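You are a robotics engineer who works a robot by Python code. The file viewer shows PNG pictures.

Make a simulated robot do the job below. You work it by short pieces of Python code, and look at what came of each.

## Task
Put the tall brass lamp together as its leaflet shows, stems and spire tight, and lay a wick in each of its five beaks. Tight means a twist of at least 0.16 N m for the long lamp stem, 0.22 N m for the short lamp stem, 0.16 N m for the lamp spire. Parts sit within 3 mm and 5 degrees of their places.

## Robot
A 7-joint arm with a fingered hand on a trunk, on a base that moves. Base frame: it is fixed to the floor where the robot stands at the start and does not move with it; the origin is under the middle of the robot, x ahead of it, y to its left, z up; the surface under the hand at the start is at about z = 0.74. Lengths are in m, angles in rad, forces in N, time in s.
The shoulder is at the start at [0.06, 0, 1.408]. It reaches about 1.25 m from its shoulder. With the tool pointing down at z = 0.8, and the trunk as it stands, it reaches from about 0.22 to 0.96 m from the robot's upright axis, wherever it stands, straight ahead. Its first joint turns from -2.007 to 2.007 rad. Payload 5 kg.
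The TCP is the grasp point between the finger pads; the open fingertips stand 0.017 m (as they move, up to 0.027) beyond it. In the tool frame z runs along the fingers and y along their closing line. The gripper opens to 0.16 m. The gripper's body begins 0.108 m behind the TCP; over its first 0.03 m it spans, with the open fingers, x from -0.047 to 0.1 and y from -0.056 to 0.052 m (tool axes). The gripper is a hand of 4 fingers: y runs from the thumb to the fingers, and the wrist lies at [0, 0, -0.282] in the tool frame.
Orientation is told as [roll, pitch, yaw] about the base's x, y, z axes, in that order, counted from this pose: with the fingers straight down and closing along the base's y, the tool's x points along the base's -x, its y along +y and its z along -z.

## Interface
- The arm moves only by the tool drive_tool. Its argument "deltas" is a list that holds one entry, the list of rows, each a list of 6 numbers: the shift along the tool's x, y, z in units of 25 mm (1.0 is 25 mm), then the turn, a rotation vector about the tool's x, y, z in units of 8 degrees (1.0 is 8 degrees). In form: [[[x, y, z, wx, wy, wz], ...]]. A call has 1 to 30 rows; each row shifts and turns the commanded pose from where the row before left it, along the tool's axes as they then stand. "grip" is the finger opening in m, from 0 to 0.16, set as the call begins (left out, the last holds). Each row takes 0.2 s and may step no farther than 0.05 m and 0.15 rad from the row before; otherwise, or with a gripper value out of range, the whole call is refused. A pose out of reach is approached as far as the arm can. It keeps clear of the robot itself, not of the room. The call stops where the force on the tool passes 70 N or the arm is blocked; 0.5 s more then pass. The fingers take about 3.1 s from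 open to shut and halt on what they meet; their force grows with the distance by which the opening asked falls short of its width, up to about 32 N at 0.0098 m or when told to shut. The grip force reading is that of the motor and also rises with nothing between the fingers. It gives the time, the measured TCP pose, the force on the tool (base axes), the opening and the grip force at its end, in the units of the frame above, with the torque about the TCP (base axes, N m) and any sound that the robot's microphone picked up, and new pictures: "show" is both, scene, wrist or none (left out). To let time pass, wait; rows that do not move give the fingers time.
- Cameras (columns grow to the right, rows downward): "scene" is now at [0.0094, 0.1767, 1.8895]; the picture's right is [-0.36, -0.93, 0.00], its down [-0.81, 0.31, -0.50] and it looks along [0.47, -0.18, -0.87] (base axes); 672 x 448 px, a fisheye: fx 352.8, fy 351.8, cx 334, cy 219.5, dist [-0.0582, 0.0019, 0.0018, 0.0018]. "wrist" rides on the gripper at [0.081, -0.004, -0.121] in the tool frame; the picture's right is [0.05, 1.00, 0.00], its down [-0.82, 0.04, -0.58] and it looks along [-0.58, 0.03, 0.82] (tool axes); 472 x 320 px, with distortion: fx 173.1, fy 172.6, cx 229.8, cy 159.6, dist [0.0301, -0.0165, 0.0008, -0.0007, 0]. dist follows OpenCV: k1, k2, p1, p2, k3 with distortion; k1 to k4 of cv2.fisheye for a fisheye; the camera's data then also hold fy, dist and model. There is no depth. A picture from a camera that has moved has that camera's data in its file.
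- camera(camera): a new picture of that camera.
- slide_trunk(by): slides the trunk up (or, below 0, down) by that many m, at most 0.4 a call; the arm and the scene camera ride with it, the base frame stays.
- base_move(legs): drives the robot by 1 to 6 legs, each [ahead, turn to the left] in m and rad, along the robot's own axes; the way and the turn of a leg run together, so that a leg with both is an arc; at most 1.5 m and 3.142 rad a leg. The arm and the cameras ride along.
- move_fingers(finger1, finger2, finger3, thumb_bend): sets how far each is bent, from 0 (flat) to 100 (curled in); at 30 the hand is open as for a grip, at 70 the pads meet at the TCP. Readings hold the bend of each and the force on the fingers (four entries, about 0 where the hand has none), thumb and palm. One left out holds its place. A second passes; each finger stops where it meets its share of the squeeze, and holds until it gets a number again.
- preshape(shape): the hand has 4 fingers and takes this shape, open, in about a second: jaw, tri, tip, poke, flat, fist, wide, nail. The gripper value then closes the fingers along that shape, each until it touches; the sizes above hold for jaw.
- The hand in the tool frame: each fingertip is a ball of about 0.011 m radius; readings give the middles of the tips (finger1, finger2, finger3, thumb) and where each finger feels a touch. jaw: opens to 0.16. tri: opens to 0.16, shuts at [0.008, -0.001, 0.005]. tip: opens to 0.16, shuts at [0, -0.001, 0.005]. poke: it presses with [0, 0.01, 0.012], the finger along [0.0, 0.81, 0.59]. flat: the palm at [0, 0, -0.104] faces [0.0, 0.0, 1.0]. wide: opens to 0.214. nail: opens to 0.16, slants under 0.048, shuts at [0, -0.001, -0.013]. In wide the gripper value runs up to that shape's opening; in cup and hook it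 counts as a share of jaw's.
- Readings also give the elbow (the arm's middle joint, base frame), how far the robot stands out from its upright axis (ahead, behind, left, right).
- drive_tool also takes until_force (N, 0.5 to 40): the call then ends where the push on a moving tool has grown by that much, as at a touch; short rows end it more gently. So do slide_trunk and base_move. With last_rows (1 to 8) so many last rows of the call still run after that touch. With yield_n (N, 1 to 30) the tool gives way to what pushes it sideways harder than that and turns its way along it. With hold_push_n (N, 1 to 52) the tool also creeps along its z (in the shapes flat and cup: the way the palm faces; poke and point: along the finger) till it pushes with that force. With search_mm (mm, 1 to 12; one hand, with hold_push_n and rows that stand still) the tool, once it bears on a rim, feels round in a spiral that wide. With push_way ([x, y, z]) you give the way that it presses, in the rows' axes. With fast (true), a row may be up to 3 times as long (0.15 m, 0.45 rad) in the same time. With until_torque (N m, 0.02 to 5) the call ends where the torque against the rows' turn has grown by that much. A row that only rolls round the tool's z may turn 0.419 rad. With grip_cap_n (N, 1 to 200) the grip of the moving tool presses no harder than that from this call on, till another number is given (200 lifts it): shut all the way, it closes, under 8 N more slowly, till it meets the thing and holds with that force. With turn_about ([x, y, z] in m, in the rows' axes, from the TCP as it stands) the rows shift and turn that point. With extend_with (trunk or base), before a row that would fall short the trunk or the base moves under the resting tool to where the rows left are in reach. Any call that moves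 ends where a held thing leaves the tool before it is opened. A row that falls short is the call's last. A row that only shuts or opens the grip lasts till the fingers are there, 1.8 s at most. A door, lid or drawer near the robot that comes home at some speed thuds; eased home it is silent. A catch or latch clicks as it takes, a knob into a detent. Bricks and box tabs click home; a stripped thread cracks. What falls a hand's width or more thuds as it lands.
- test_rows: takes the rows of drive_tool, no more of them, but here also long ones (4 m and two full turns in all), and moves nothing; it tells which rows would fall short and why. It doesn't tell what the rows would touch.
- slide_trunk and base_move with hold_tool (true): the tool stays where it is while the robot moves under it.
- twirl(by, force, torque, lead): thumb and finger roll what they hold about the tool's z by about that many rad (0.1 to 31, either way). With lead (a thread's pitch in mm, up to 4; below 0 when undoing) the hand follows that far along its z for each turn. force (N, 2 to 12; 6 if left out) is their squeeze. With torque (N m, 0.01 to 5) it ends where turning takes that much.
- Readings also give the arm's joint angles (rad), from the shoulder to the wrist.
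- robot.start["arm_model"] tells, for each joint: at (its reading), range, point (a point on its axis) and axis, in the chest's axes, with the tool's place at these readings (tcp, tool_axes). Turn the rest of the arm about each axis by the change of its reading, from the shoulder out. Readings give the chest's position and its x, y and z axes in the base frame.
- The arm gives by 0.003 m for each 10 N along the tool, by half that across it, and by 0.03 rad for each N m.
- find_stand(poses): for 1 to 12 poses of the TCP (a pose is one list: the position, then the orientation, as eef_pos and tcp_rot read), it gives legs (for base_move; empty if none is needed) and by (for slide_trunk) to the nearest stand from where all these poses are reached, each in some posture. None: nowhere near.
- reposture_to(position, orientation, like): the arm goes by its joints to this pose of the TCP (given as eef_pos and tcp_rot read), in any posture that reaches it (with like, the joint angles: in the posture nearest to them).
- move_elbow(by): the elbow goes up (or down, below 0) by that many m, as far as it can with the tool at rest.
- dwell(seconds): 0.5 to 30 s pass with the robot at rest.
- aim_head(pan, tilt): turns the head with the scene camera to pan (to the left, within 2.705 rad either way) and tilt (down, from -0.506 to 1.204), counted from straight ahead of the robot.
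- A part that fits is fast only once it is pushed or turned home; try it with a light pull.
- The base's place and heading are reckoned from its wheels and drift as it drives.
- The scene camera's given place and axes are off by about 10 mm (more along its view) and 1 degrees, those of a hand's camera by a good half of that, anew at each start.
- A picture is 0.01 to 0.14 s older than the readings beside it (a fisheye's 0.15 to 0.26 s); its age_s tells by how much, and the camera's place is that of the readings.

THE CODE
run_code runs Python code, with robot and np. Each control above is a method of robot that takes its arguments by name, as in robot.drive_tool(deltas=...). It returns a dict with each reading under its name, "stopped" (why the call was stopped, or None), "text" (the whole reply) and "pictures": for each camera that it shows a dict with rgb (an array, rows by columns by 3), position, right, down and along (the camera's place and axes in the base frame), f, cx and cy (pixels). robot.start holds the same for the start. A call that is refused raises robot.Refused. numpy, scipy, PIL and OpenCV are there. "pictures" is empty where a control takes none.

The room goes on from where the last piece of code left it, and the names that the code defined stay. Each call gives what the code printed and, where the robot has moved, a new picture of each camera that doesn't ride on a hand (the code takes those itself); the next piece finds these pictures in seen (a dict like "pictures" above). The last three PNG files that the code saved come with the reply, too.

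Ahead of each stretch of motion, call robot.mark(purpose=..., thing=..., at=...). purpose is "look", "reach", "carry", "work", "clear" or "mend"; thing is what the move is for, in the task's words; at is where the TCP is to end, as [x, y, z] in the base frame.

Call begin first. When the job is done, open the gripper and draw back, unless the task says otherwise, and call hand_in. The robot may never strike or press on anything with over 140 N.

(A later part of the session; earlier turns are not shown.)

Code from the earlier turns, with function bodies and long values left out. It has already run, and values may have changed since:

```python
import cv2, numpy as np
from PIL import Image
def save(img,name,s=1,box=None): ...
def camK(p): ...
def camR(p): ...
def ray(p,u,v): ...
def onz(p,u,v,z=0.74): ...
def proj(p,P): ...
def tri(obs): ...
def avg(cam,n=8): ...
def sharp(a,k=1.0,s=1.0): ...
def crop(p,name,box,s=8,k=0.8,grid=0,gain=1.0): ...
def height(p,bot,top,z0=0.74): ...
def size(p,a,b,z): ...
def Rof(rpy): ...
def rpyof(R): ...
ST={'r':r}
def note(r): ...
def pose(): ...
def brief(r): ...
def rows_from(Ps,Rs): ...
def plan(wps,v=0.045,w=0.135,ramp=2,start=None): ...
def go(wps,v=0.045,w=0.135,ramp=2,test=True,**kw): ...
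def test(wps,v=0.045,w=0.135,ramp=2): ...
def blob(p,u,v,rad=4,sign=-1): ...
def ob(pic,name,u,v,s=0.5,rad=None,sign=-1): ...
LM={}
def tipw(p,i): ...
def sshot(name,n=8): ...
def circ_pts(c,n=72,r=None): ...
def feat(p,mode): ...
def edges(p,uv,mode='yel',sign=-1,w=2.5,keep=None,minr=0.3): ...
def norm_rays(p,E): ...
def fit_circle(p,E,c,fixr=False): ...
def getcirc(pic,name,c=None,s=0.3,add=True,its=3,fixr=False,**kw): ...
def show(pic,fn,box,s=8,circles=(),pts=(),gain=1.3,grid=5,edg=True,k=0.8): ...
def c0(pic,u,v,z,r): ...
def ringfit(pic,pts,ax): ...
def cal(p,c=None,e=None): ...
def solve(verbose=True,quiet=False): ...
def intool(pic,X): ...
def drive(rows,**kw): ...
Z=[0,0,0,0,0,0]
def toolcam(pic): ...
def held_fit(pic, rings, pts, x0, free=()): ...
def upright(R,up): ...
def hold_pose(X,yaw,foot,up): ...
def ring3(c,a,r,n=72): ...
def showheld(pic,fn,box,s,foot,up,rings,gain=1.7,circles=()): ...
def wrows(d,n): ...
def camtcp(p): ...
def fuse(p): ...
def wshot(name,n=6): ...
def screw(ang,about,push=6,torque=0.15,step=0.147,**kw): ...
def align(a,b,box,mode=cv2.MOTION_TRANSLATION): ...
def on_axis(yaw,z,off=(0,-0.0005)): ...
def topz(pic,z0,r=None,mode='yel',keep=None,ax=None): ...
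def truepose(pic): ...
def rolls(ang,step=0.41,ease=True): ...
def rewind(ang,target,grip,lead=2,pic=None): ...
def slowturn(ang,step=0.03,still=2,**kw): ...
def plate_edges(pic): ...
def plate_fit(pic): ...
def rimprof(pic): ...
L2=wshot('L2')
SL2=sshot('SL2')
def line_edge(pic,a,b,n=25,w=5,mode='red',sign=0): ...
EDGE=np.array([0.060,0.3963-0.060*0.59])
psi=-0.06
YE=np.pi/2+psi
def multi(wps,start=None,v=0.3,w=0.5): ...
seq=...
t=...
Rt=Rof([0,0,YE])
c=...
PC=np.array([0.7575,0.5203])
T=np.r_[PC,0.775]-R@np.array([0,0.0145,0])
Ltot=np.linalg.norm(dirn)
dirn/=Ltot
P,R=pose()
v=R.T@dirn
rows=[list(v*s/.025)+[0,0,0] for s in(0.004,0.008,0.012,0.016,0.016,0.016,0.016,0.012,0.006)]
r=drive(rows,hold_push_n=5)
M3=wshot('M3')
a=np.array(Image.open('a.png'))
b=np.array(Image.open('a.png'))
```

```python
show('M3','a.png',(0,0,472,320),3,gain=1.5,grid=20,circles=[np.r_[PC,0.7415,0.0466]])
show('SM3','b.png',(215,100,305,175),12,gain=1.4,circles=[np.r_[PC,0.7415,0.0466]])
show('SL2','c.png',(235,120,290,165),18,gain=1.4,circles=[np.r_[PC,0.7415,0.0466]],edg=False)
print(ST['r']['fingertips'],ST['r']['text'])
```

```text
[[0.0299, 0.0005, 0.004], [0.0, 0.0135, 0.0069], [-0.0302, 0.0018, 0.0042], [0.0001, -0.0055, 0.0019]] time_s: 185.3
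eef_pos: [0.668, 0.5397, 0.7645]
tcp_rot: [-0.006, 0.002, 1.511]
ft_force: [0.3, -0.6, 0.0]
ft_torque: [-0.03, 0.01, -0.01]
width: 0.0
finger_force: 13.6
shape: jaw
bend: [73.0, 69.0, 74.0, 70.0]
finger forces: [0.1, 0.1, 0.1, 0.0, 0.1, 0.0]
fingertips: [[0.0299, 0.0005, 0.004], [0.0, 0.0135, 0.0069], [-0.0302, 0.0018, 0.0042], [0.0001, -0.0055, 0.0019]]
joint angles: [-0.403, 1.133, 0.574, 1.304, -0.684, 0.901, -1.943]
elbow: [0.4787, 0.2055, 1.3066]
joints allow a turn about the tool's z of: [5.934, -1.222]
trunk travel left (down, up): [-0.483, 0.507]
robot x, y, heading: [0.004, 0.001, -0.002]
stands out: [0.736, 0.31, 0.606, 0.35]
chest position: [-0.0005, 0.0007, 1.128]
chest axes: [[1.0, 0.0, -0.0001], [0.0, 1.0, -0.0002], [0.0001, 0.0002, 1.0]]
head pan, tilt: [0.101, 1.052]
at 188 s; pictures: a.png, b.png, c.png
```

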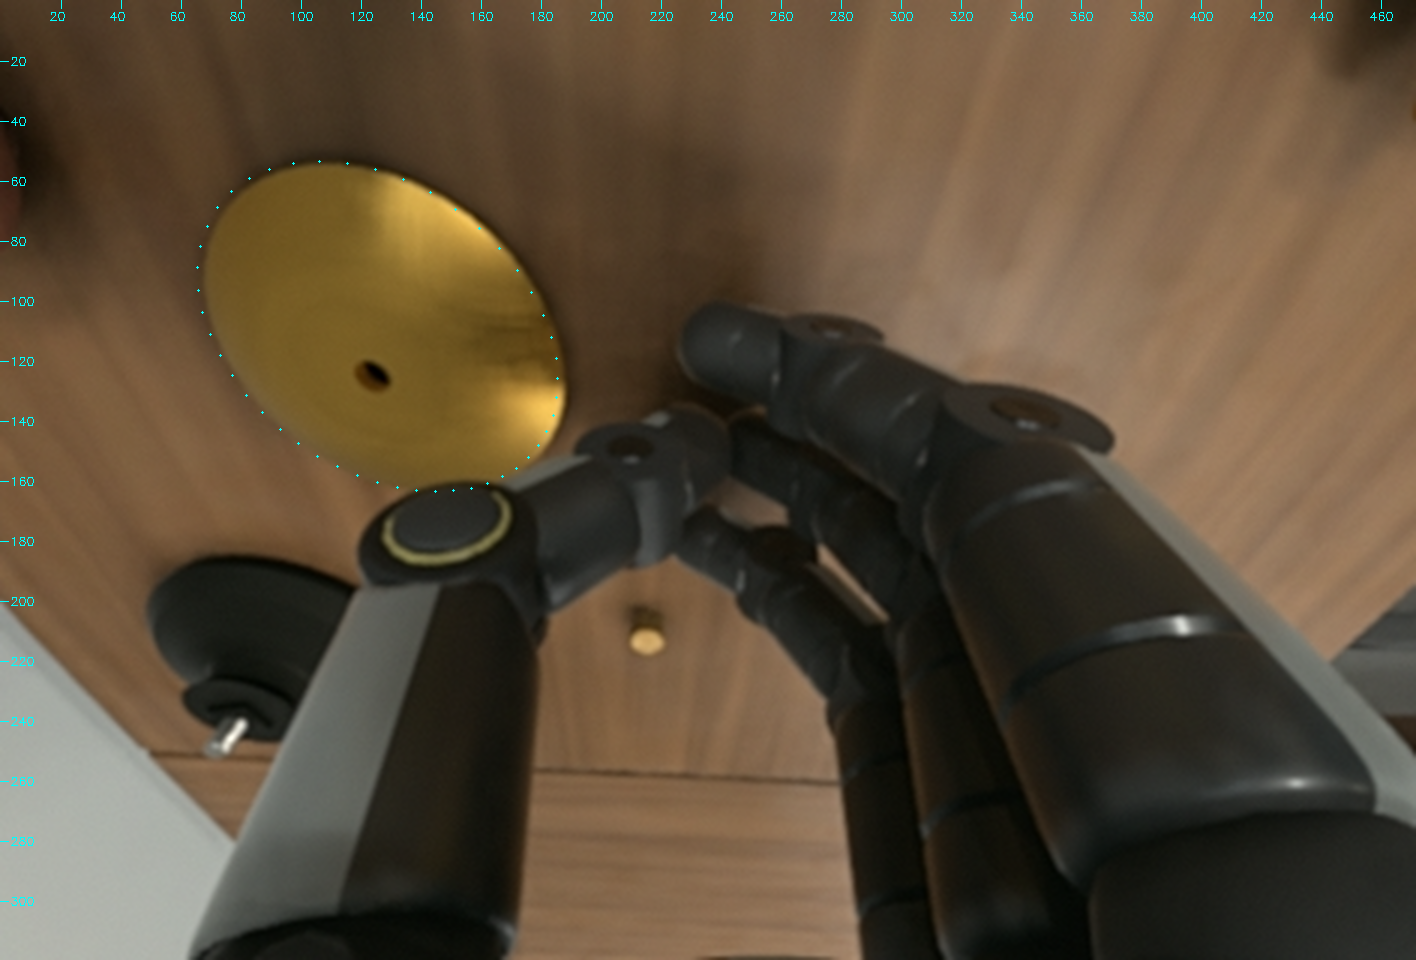

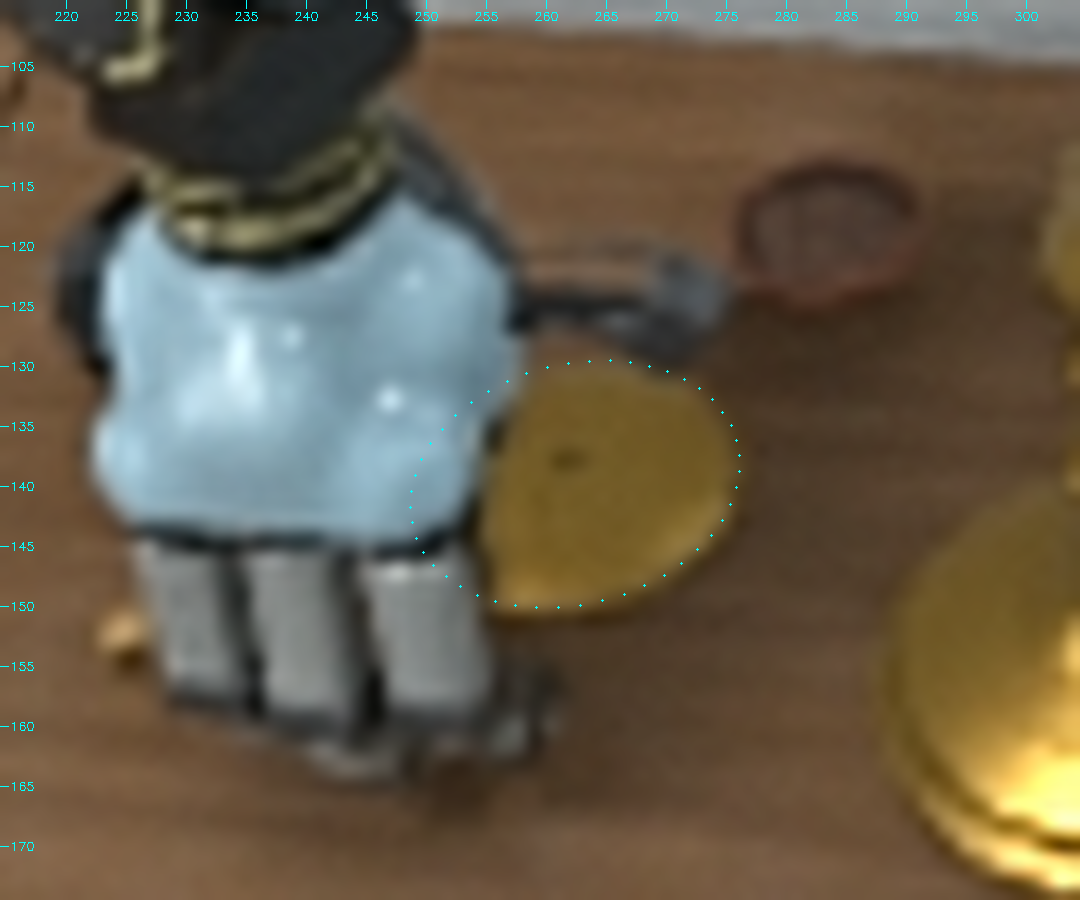

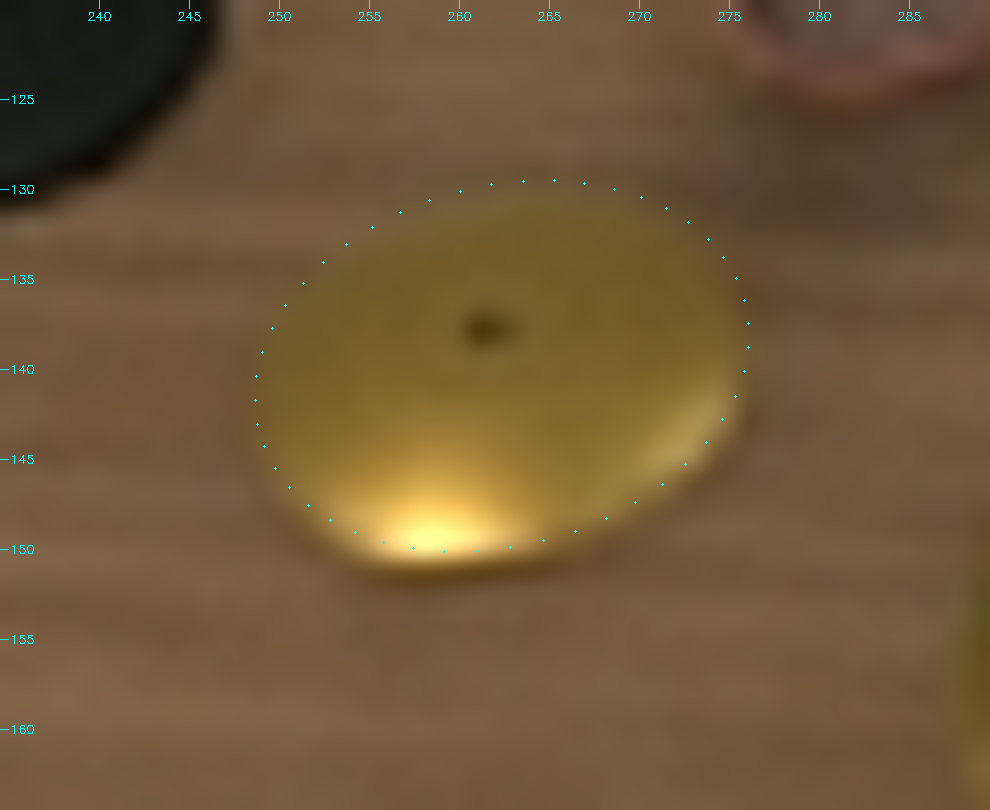

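```python
ob('M3','dottop',*blob(M3,215.3,213,7,1),.4)
p=cal(M3)
for zr in(0.7405,0.7425,0.744):
    c=getcirc('M3','prim3',c=np.r_[PC,zr,0.0466],add=False,mode='yel',w=4,keep=lambda q:q[1]<150)
    d=ray(p,*blob(M3,123.5,124.5,8)); o=p['position']; t=((c[:2]-o[:2])@d[:2])/(d[:2]@d[:2]); print('hole',o+t*d)
print(tri([(cal(M3),123.8,124.7),(cal(L2),231.8,151),(cal(SL2),261.5,137.8)]))
show('M3','a.png',(55,40,200,175),9,gain=1.7,circles=[c])
```

```text
M3 prim3 [0.7562 0.5213 0.7405 0.0469] 50
hole [0.7562 0.5213 0.752 ]
M3 prim3 [0.755  0.5205 0.7425 0.0462] 50
hole [0.755  0.5205 0.7538]
M3 prim3 [0.7541 0.5199 0.744  0.0457] 50
hole [0.754  0.5199 0.7552]
(array([0.7569, 0.5214, 0.7511]), array([0.0005, 0.0004, 0.0001]))
at 188 s; pictures: a.png
```

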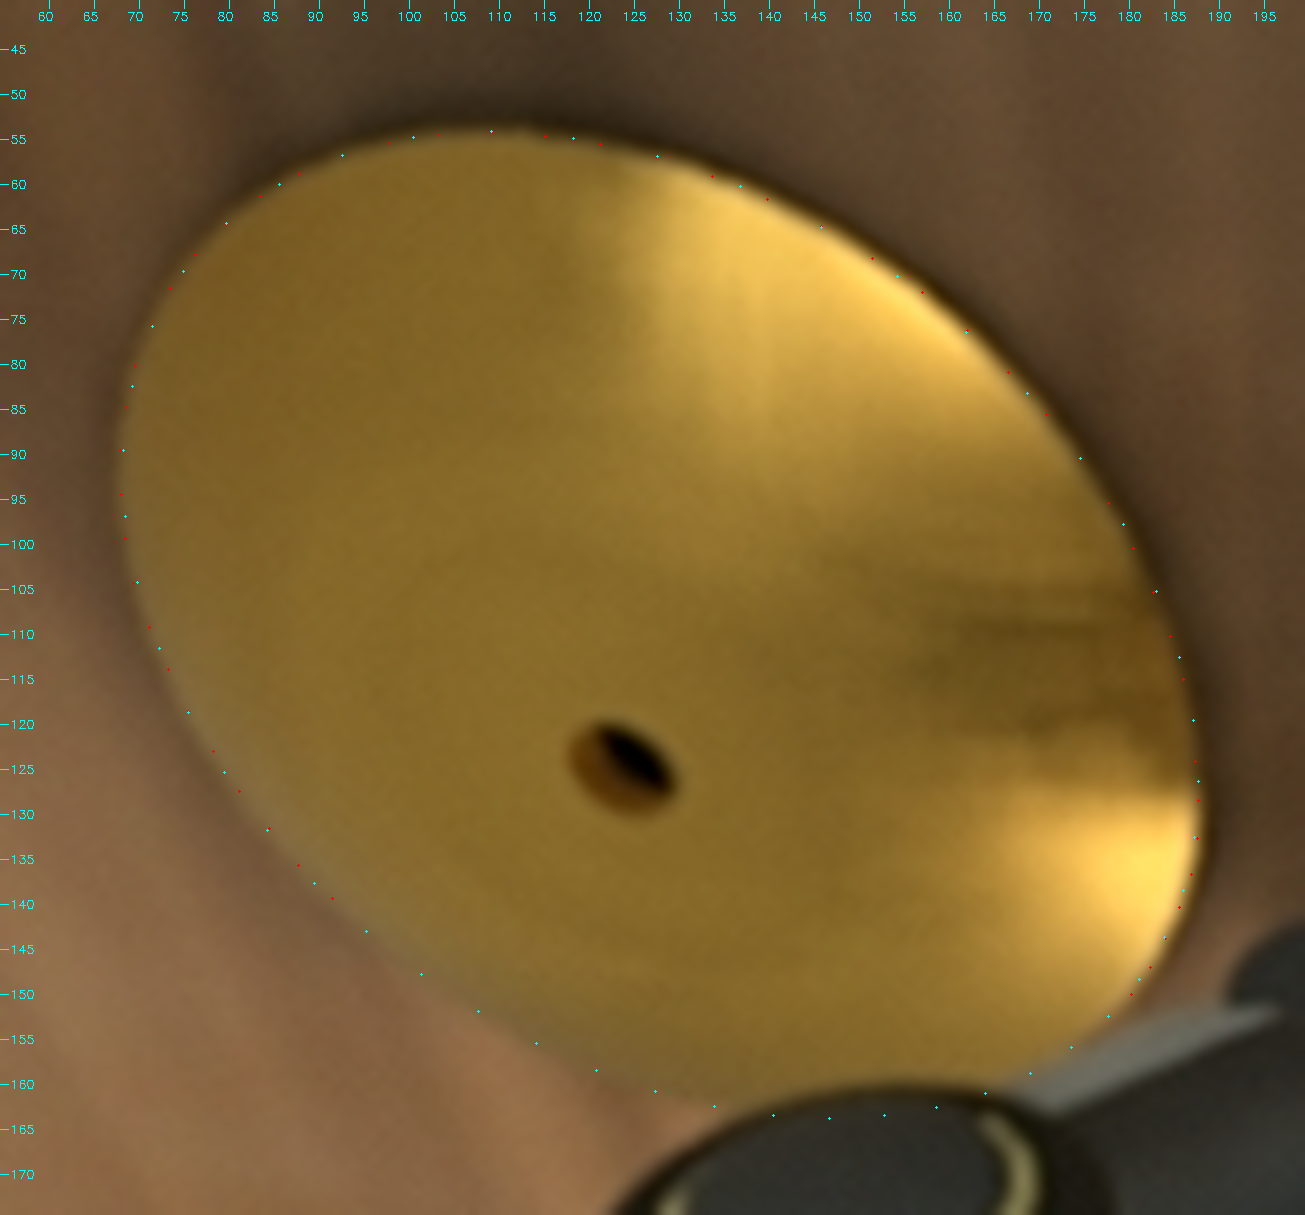

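```python
PC=np.array([0.7560,0.5212])
def rake(c,yaw,back,z,roll=-0.05):
    R=Rof([0,0,yaw]); return (np.r_[c,z]+R@np.array([0.015,back-0.081,0]),[roll,0,yaw])
print((Rof([-0.05,0,-1.35])@np.array([[0,.081,.018],[0,-.082,.017]]).T).T)
w=rake(PC,-1.35,0.061,0.785); print(w)
robot.mark(purpose='mend',thing='drip plate',at=[w[0][0],w[0][1],0.762])
wp=[([0.675,0.538,0.805],[0,0,1.25]),([0.71,0.53,0.815],[0,0,-0.3]),(w[0]+[0,0,0.018],[-0.04,0,-1.25]),w]
r=go(wp,v=0.03,w=0.147,ramp=1,grip=0.14)
print(r['fingertips']); P,R=pose(); print((R@np.array(r['fingertips']).T).T+P)
N1=wshot('N1')
show('N1','a.png',(0,0,472,320),3,gain=1.5,grid=20,circles=[np.r_[PC,0.7415,0.0466]])
```

```text
[[ 0.0781  0.0175 -0.022 ]
 [-0.0807 -0.0181 -0.0129]]
(array([0.7332, 0.5315, 0.785 ]), [-0.05, 0, -1.35])
t 192.9 stop None pos [0.734, 0.5299, 0.7843] rot [-0.052, 0.005, -1.35] F [0.5, -0.9, 0.6] T [0.02, -0.01, -0.02] w 0.1393 ff 0.1 q [-0.649, 1.133, 0.016, 1.061, 0.014, 0.993, 0.429]
   | joints allow a turn about the tool's z of: [2.967, -3.84]
[[0.029, 0.0815, 0.006], [0.0005, 0.0797, 0.0066], [-0.0302, 0.0816, 0.0059], [0.0004, -0.0825, 0.004]]
[[0.8067 0.576  0.7742]
 [0.8112 0.5478 0.7736]
 [0.8198 0.5183 0.774 ]
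 [0.6533 0.5122 0.7846]]
at 193 s; pictures: scene, a.png
```

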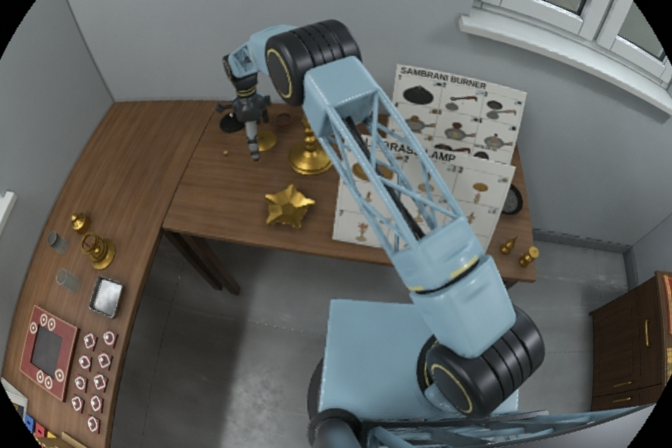

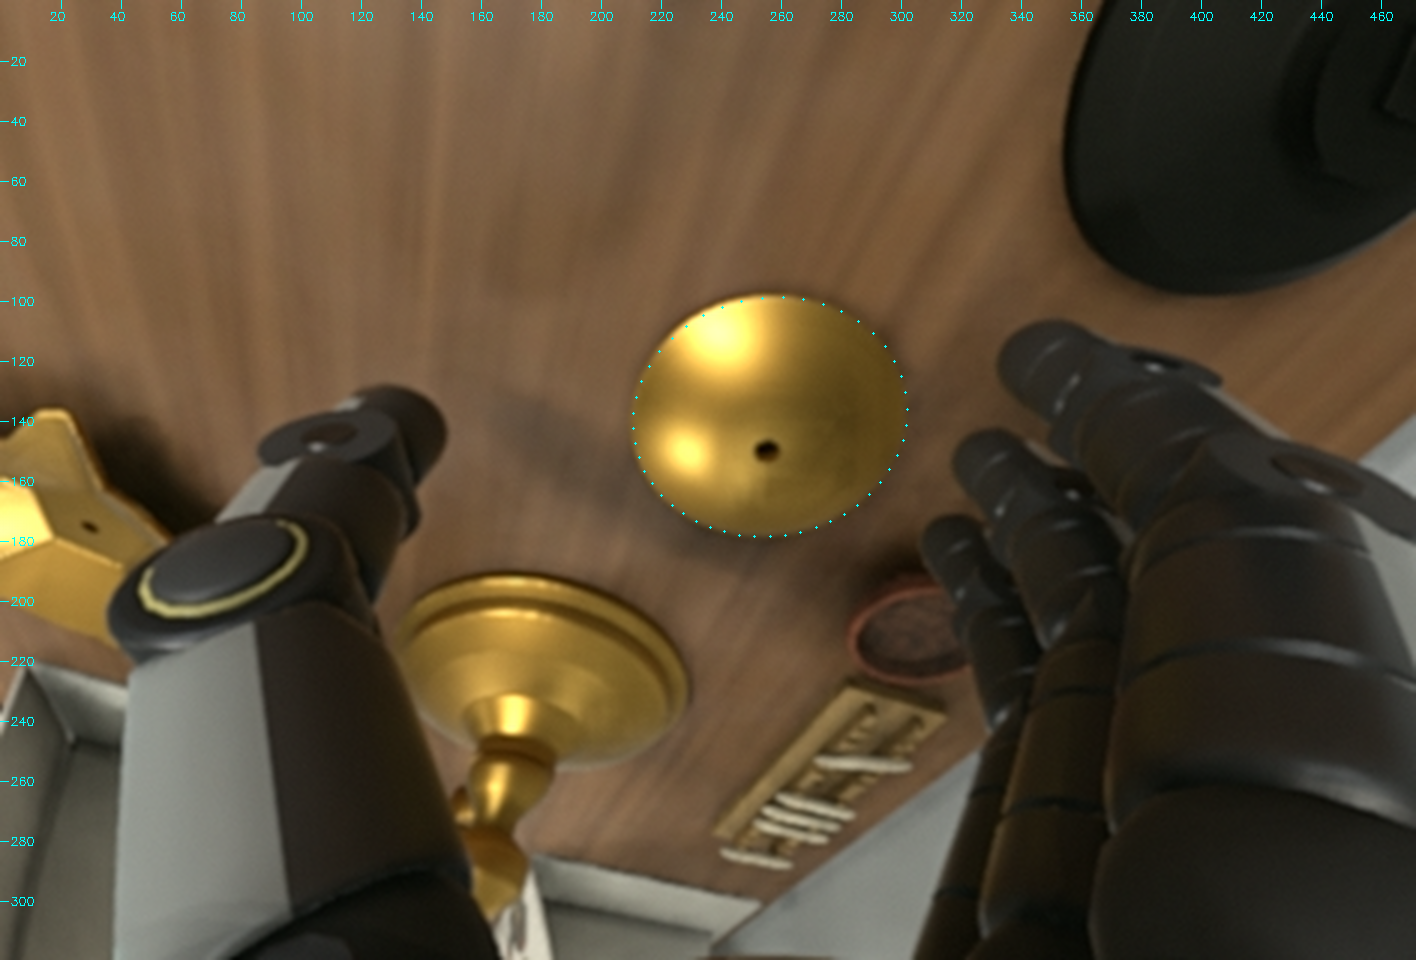

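```python
r=drive(wrows([-0.0005,0.001,-0.016],2))
r=drive(wrows([0,0,-0.010],6),until_force=3.5)
P,R=pose(); ZR=P[2]; print(ZR)
def arc(c0_,az0,az1,L,n=40):
    az=np.linspace(az0,az1,n); c=c0_+np.cumsum(np.c_[np.cos(az),np.sin(az)]*L/n,0); return c,az
c,az=arc(PC,np.pi+0.22,np.pi-0.10,0.10)
wp=[rake(PC,-1.35,0.0515,ZR-0.001)]+[rake(c[i],az[i]-1.5*np.pi,0.0515,ZR-0.001) for i in(9,19,29,39)]
print(c[-1])
r=go(wp,v=0.012,w=0.1,ramp=2)
N2=wshot('N2'); print(r['finger forces'])
show('N2','a.png',(0,0,472,320),3,gain=1.5,grid=20,circles=[np.r_[c[-1],0.7415,0.0466]])
```

```text
t 193.8 stop None pos [0.7315, 0.5306, 0.7686] rot [-0.054, 0.002, -1.351] F [-0.5, 0.5, 0.7] T [0.0, -0.03, -0.03] w 0.1393 ff 0.1 q [-0.651, 1.155, 0.016, 1.052, 0.014, 0.983, 0.429]
   | joints allow a turn about the tool's z of: [2.967, -3.84]
t 195.8 stop stopped in row 6: the force on the tool changed by as much as was asked; the commanded pose now lies on the row's line, as far along as the tool got pos [0.7332, 0.5319, 0.7613] rot [-0.049, 0.001, -1.349] F [0.1, -0.2, 0.9] T [0.0, -0.07, -0.01] w 0.1393 ff 0.1 q [-0.654, 1.166, 0.014, 1.049, 0.012, 0.972, 0.433]
   | touch: [-, [-0.0017, 0.0868, 0.0172], -, -]
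   | joints allow a turn about the tool's z of: [2.967, -3.84]
   | stopped in row 6: the force on the tool changed by as much as was asked; the commanded pose now lies on the row's line, as far along as the tool got
0.7613
[0.6566 0.5152]
t 198.5 stop None pos [0.6284, 0.5323, 0.7607] rot [-0.053, -0.001, -1.669] F [1.5, -0.2, 2.3] T [-0.03, -0.17, 0.07] w 0.1395 ff 0.0 q [-0.766, 1.012, -0.044, 1.395, 0.11, 0.773, 0.761]
   | touch: [-, [-0.0024, 0.0753, 0.0148], [-0.0297, 0.0812, 0.0154], -]
   | joints allow a turn about the tool's z of: [2.793, -4.538]
[0.1, 0.8, 2.2, 0.0, 0.1, 0.0]
at 198 s; pictures: scene, a.png
```

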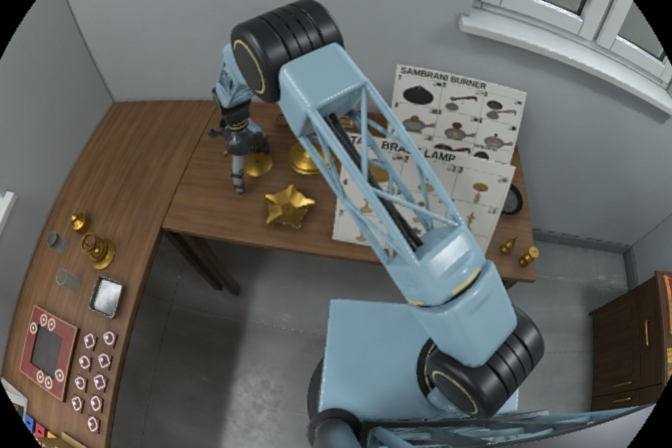

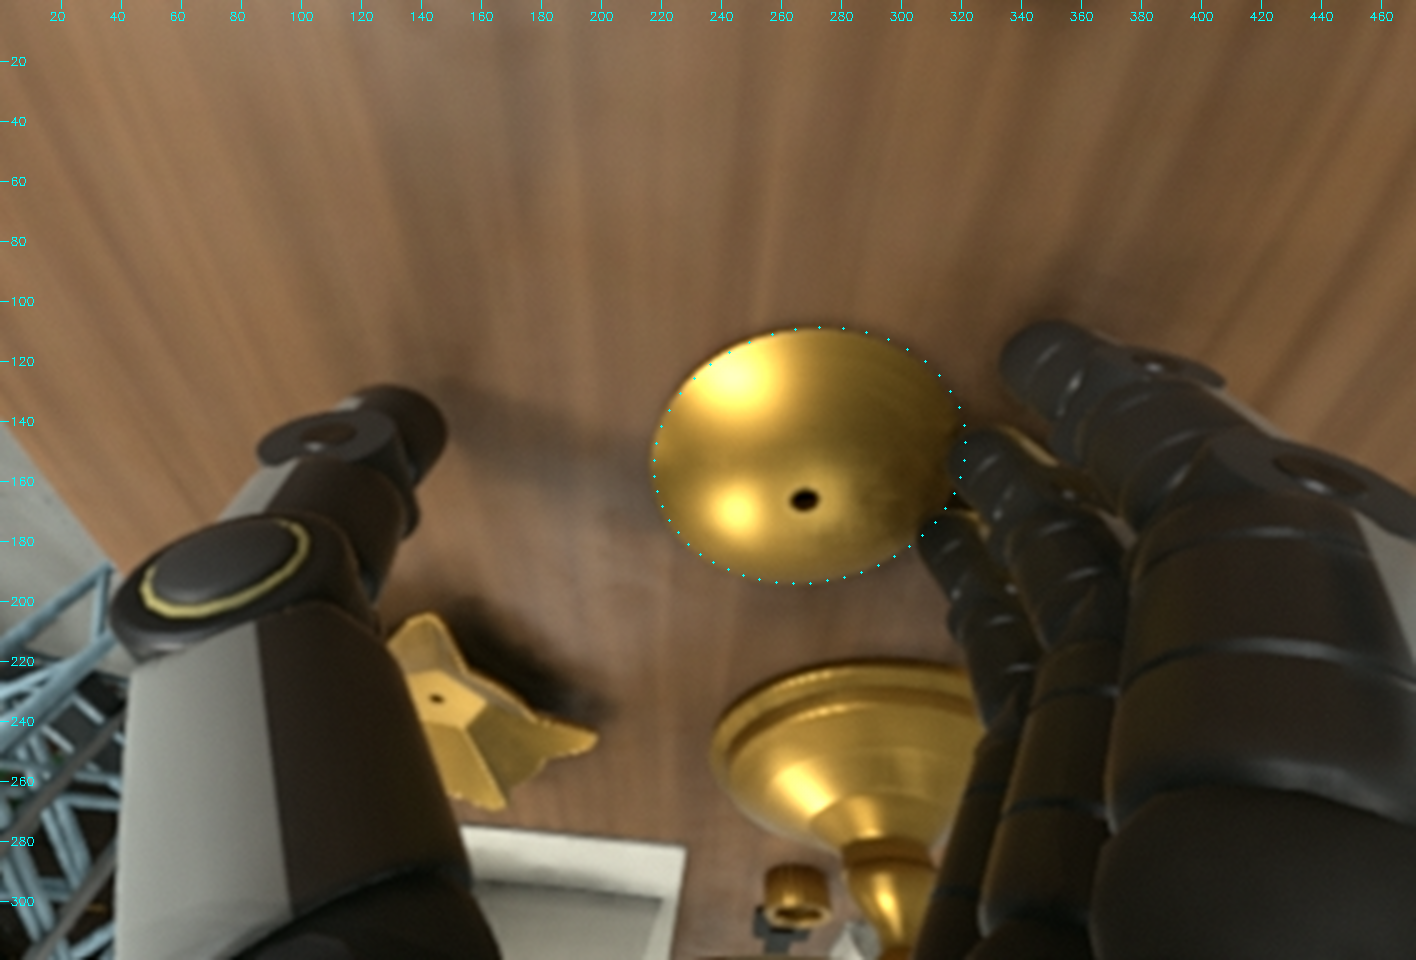

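```python
c1,a1=arc(c[-1],np.pi-0.10,np.pi-0.30,0.06); c2,a2=arc(c1[-1],np.pi-0.30,np.pi-0.30,0.12); c3,a3=arc(c2[-1],np.pi-0.30,np.pi-0.12,0.055)
zr=pose()[0][2]-0.0003
wp=[rake(cc[i],aa[i]-1.5*np.pi,0.0515,zr) for cc,aa in((c1,a1),(c2,a2),(c3,a3)) for i in(19,39)]
r=go(wp,v=0.018,w=0.1,ramp=3)
N3=wshot('N3'); print(r['finger forces'],c3[-1])
cp=getcirc('N3','prim3',c=np.r_[c3[-1],0.7415,0.0466],add=False,mode='yel',w=5,keep=lambda q:q[0]<305)
print('centre inside edge by',(cp[0]-np.polyval(EDGE,cp[1])))
show('N3','a.png',(0,0,472,320),3,gain=1.5,grid=20,circles=[cp],pts=[[np.polyval(EDGE,y),y,0.7402] for y in np.arange(0.45,0.68,0.02)])
```

```text
t 202.0 stop None pos [0.4025, 0.5925, 0.7602] rot [-0.042, 0.001, -1.695] F [1.9, -0.9, 3.4] T [-0.13, -0.29, -0.02] w 0.1399 ff 0.0 q [-1.07, 0.88, -0.052, 1.712, 0.147, 0.571, 1.033]
   | touch: [-, [-0.0027, 0.0772, 0.0141], [-0.0297, 0.0767, 0.0138], -]
   | joints allow a turn about the tool's z of: [2.618, -4.887]
[0.0, 1.6, 2.6, 0.1, 0.0, 0.0] [0.4296 0.574 ]
N3 prim3 [0.4317 0.5733 0.7415 0.0467] 53
centre inside edge by 0.036415100055783134
at 202 s; pictures: scene, a.png
```

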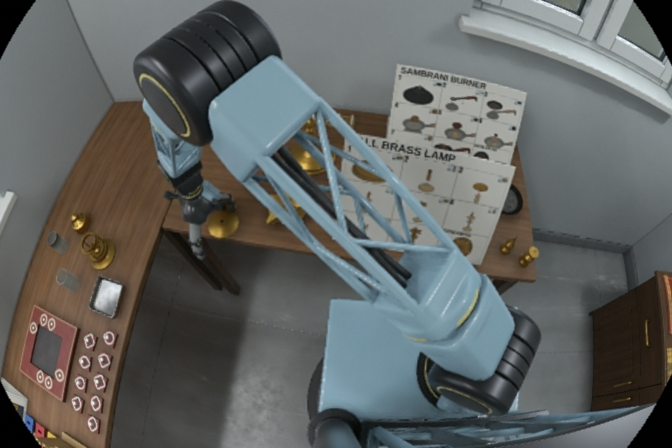

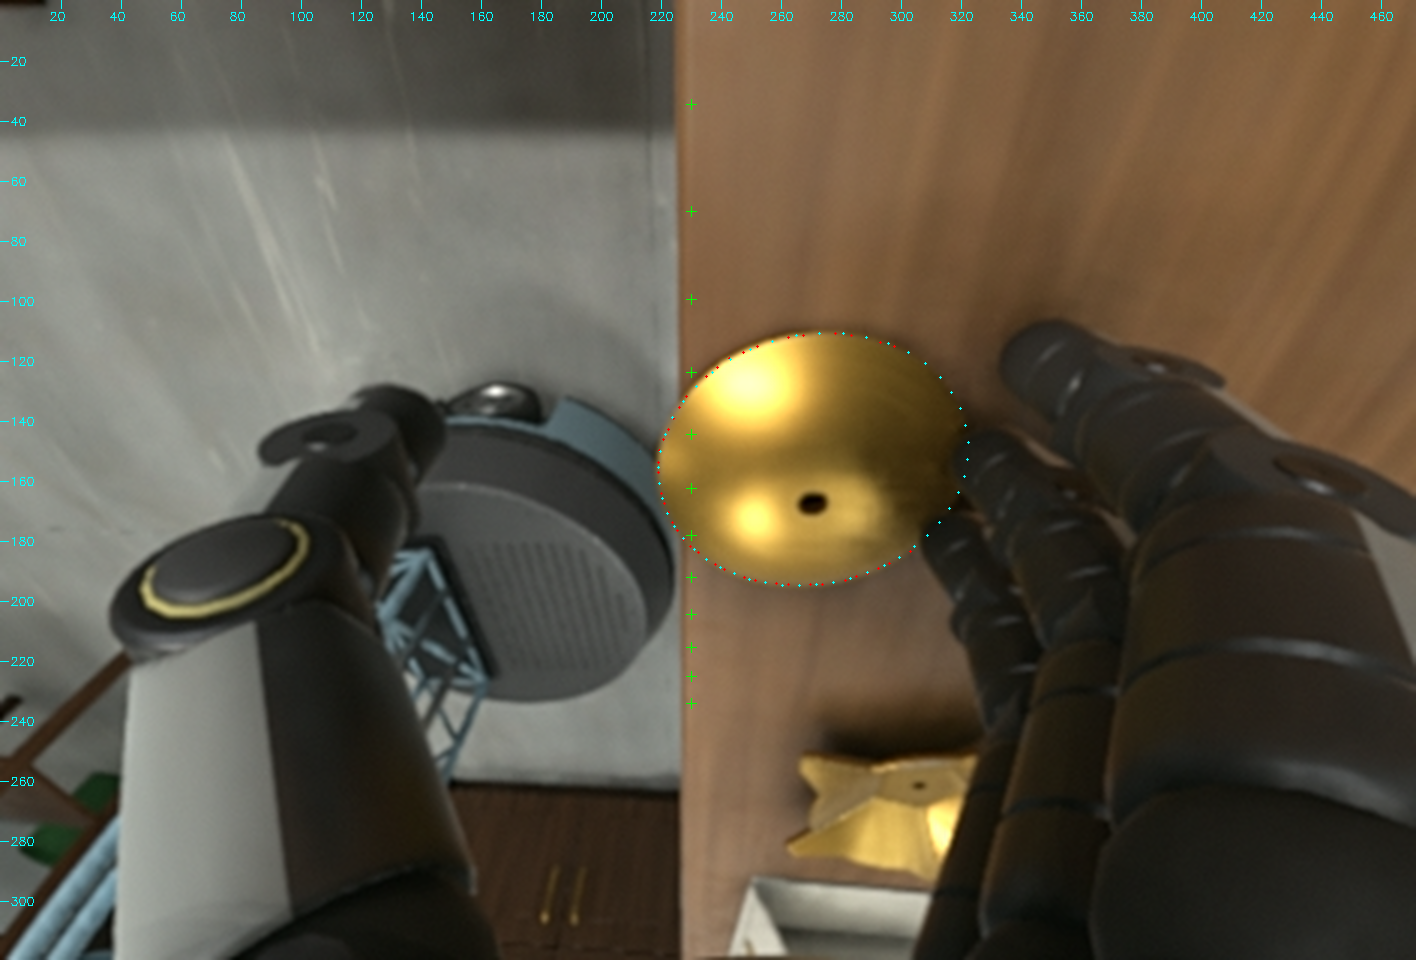

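```python
show('N3','a.png',(200,60,270,230),7,gain=1.6,edg=False,pts=[[np.polyval(EDGE,y),y,0.7402] for y in np.arange(0.45,0.68,0.02)])
show('D','b.png',(385,0,440,130),8,gain=1.2,edg=False,pts=[[np.polyval(EDGE,y),y,0.7402] for y in np.arange(0.45,0.68,0.02)])
E=line_edge('N3',(226,20),(226,125)); Q=np.array([onz(cal(N3),*e,0.7402) for e in E]); co=np.polyfit(Q[:,1],Q[:,0],1); print(co,np.polyval(co,cp[1]),cp[0]-np.polyval(co,cp[1]))
print('star hole here',onz(cal(N3),*blob(N3,306,261.5,3),LM['shole'][2]),LM['shole'], ST['r']['robot x, y, heading'])
print(N3['f32'][40:100,220:238].mean((0,2)).round(0))
```

```text
[0.0612 0.3569] 0.3919716179647758 0.03973863985485837
star hole here [0.498  0.3872 0.7434] [0.4995 0.3896 0.7434] [0.004, 0.001, -0.002]
[83. 84. 85. 85. 84. 78. 68. 65. 67. 70. 70. 69. 69. 69. 69. 69. 69. 69.]
at 202 s; pictures: a.png, b.png
```

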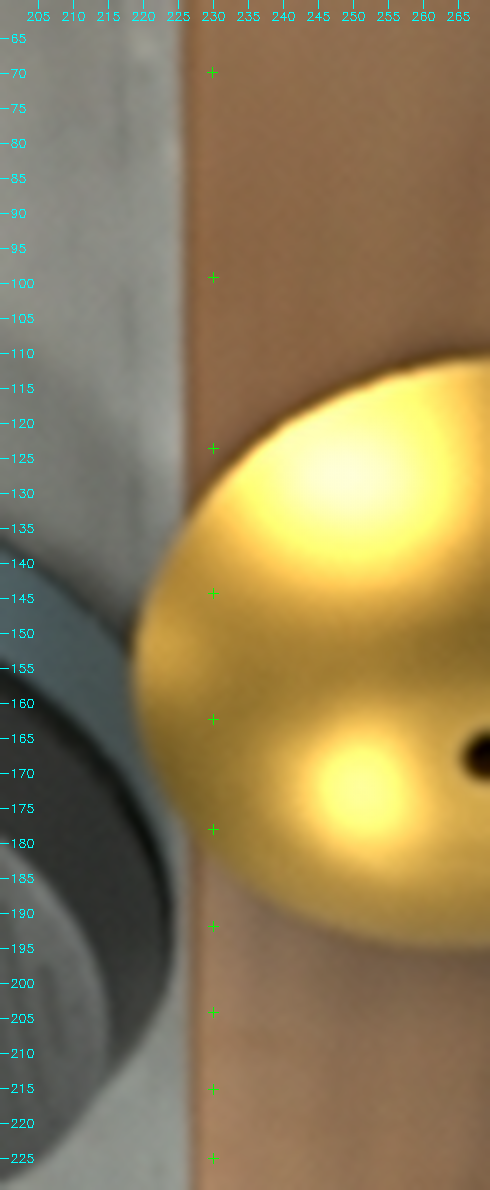

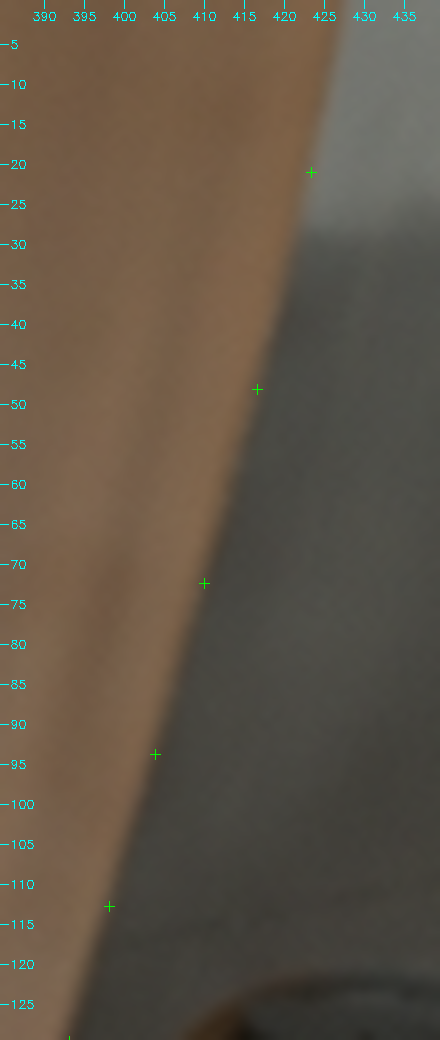

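```python
EDGE=co.copy()
d=np.array([-np.cos(0.10),np.sin(0.10),0])*0.0277
r=drive(wrows(d*0.85,4)+wrows(d*0.15,2))
N4=wshot('N4')
cp=getcirc('N4','prim3',c=cp+np.r_[d,0],add=False,mode='yel',w=5,keep=lambda q:q[0]<305)
E=line_edge('N4',(257,20),(256,100),w=7); Q=np.array([onz(cal(N4),*e,0.7402) for e in E]); co=np.polyfit(Q[:,1],Q[:,0],1); print(co,np.polyval(co,cp[1]),cp[0]-np.polyval(co,cp[1]))
show('N4','a.png',(150,20,380,260),4,gain=1.5,grid=20,circles=[cp],pts=[[np.polyval(EDGE,y),y,0.7402] for y in np.arange(0.45,0.68,0.02)])
```

```text
t 203.6 stop None pos [0.374, 0.5979, 0.762] rot [-0.044, 0.001, -1.692] F [2.5, -0.3, 2.7] T [-0.11, -0.24, 0.01] w 0.1399 ff 0.0 q [-1.107, 0.867, -0.052, 1.744, 0.154, 0.552, 1.063]
   | touch: [-, [-0.0019, 0.0769, 0.0149], [-0.0302, 0.0758, 0.0152], -]
   | joints allow a turn about the tool's z of: [2.618, -5.061]
N4 prim3 [0.4048 0.5794 0.7415 0.0467] 53
[0.0196 0.3817] 0.39309542169617917 0.011683663575956793
at 204 s; pictures: scene, a.png
```

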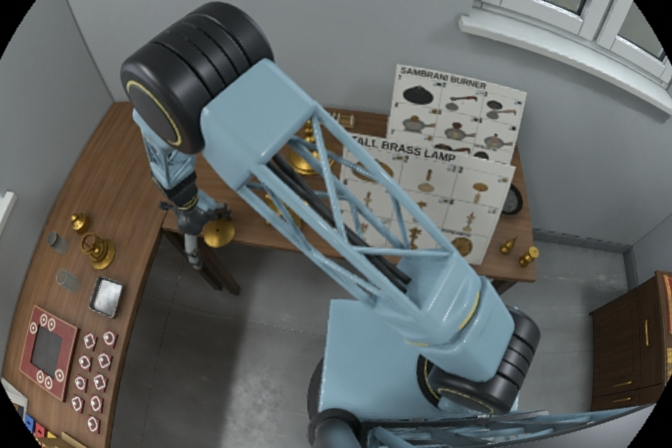

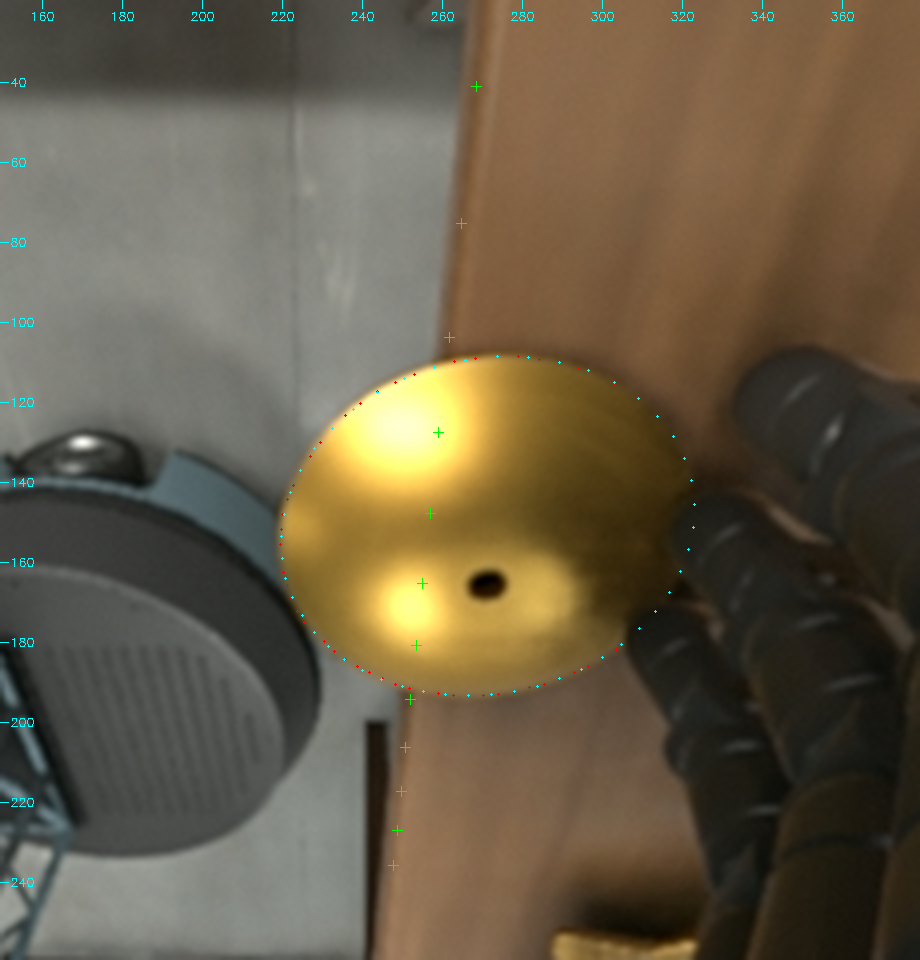

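```python
PC=cp[:2].copy(); psi=-0.061; nrm=np.array([np.cos(psi),np.sin(psi),0]); YE=np.pi/2+psi
PRE=np.r_[PC,0.745]-nrm*0.095
robot.mark(purpose='mend',thing='drip plate',at=list(np.r_[PC,0.746]-nrm*0.037))
P,R=pose(); y0=rpyof(R)[2]
Ps=[P,P+[0.004,0,0.006],P+[0.003,0,0.03],P+[-0.005,0,0.06]]; Rs=[R,R,Rof([-0.02,0,y0]),Rof([0,0,y0+0.1])]
ys=np.linspace(y0+0.1,YE-0.35,8)[1:]
for i,y in enumerate(ys): Ps.append(Ps[3]+(np.array([0.335,0.59,0.85])-Ps[3])*(i+1)/len(ys)); Rs.append(Rof([0,0,y]))
rows1=rows_from(Ps,Rs)
rows2,Y=plan([([0.315,0.586,0.81],[-0.85,0,YE]),(PRE,[-1.72,0,YE])],w=0.145,ramp=1,start=(Ps[-1],Rs[-1]))
print(len(rows1),len(rows2),robot.test_rows(deltas=[rows1+rows2])['text'])
r=drive(rows1+rows2)
r=note(robot.preshape(shape='tip')); print(r['text'])
O1=wshot('O1')
show('O1','a.png',(0,0,472,320),3,gain=1.5,grid=20,circles=[cp],pts=[[np.polyval(EDGE,y),y,0.7402] for y in np.arange(0.5,0.72,0.02)])
```

```text
10 14 every row is in reach
fingertips at the last pose, as now bent (base frame): [[0.326, 0.553, 0.666], [0.327, 0.583, 0.667], [0.329, 0.613, 0.667], [0.303, 0.585, 0.828]]
Traceback (most recent call last):
  File "code70", line 12, in <module>
    r=drive(rows1+rows2)
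  File "code18", line 3, in drive
    r=note(robot.drive_tool(deltas=[[list(map(float,x)) for x in rows]],**kw)); brief(r); return r
           ~~~~~~~~~~~~~~~~^^^^^^^^^^^^^^^^^^^^^^^^^^^^^^^^^^^^^^^^^^^^^^^^^^
Refused: row 4 steps farther than a row can; nothing moved
at 204 s; pictures: scene
```

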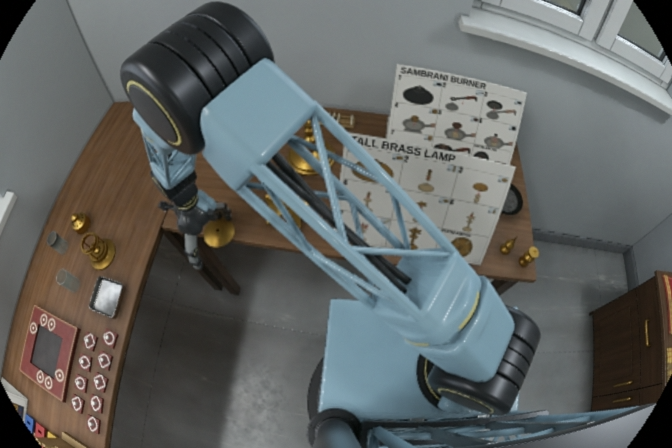

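```python
P,R=pose(); y0=rpyof(R)[2]
lift=rows_from([P,P+[0.004,0,0.005],P+[0.004,0,0.022]],[R,R,R])
rows2,Y=plan([(P+[0,0,0.055],[-0.02,0,y0+0.25]),([0.34,0.59,0.85],[-0.1,0,0.9]),([0.315,0.586,0.81],[-0.85,0,YE]),(PRE,[-1.72,0,YE])],v=0.04,w=0.25,ramp=2,start=(P+[0.004,0,0.022],R))
print(len(rows2),robot.test_rows(deltas=[lift+rows2])['text'])
r=drive(lift+rows2,fast=True)
r=note(robot.preshape(shape='tip')); print(r['text'])
O1=wshot('O1')
show('O1','a.png',(0,0,472,320),3,gain=1.5,grid=20,circles=[cp],pts=[[np.polyval(EDGE,y),y,0.7402] for y in np.arange(0.5,0.72,0.02)])
```

```text
20 every row is in reach
fingertips at the last pose, as now bent (base frame): [[0.326, 0.553, 0.666], [0.327, 0.583, 0.667], [0.329, 0.613, 0.667], [0.303, 0.585, 0.828]]
t 208.7 stop None pos [0.3092, 0.5834, 0.7455] rot [-1.711, -0.001, 1.503] F [0.1, -0.2, -0.4] T [0.03, 0.0, 0.0] w 0.1402 ff 0.1 q [-1.621, 1.431, -0.005, 1.58, -1.471, 1.721, -0.129]
   | joints allow a turn about the tool's z of: [3.142, -2.793]
time_s: 209.6
eef_pos: [0.3094, 0.5832, 0.7454]
tcp_rot: [-1.708, -0.002, 1.503]
ft_force: [0.0, -0.7, -0.3]
ft_torque: [-0.01, 0.02, -0.01]
width: 0.1599
finger_force: 0.0
shape: tip
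bend: [4.0, 29.0, 4.0, 27.0]
finger forces: [0.0, 0.0, 0.0, 0.0, 0.0, 0.1]
fingertips: [[0.0306, 0.1215, -0.0118], [0.0004, 0.0905, 0.006], [-0.03, 0.122, -0.013], [0.0, -0.0926, 0.0042]]
joint angles: [-1.621, 1.429, -0.005, 1.583, -1.471, 1.719, -0.127]
elbow: [0.0351, 0.4995, 1.1577]
trunk travel left (down, up): [-0.483, 0.507]
robot x, y, heading: [0.004, 0.001, -0.002]
stands out: [0.34, 0.31, 0.651, 0.35]
chest position: [-0.0001, 0.0002, 1.1312]
chest axes: [[1.0, 0.0, 0.0], [0.0, 1.0, -0.0004], [0.0, 0.0004, 1.0]]
head pan, tilt: [0.101, 1.052]
at 210 s; pictures: scene, a.png
```

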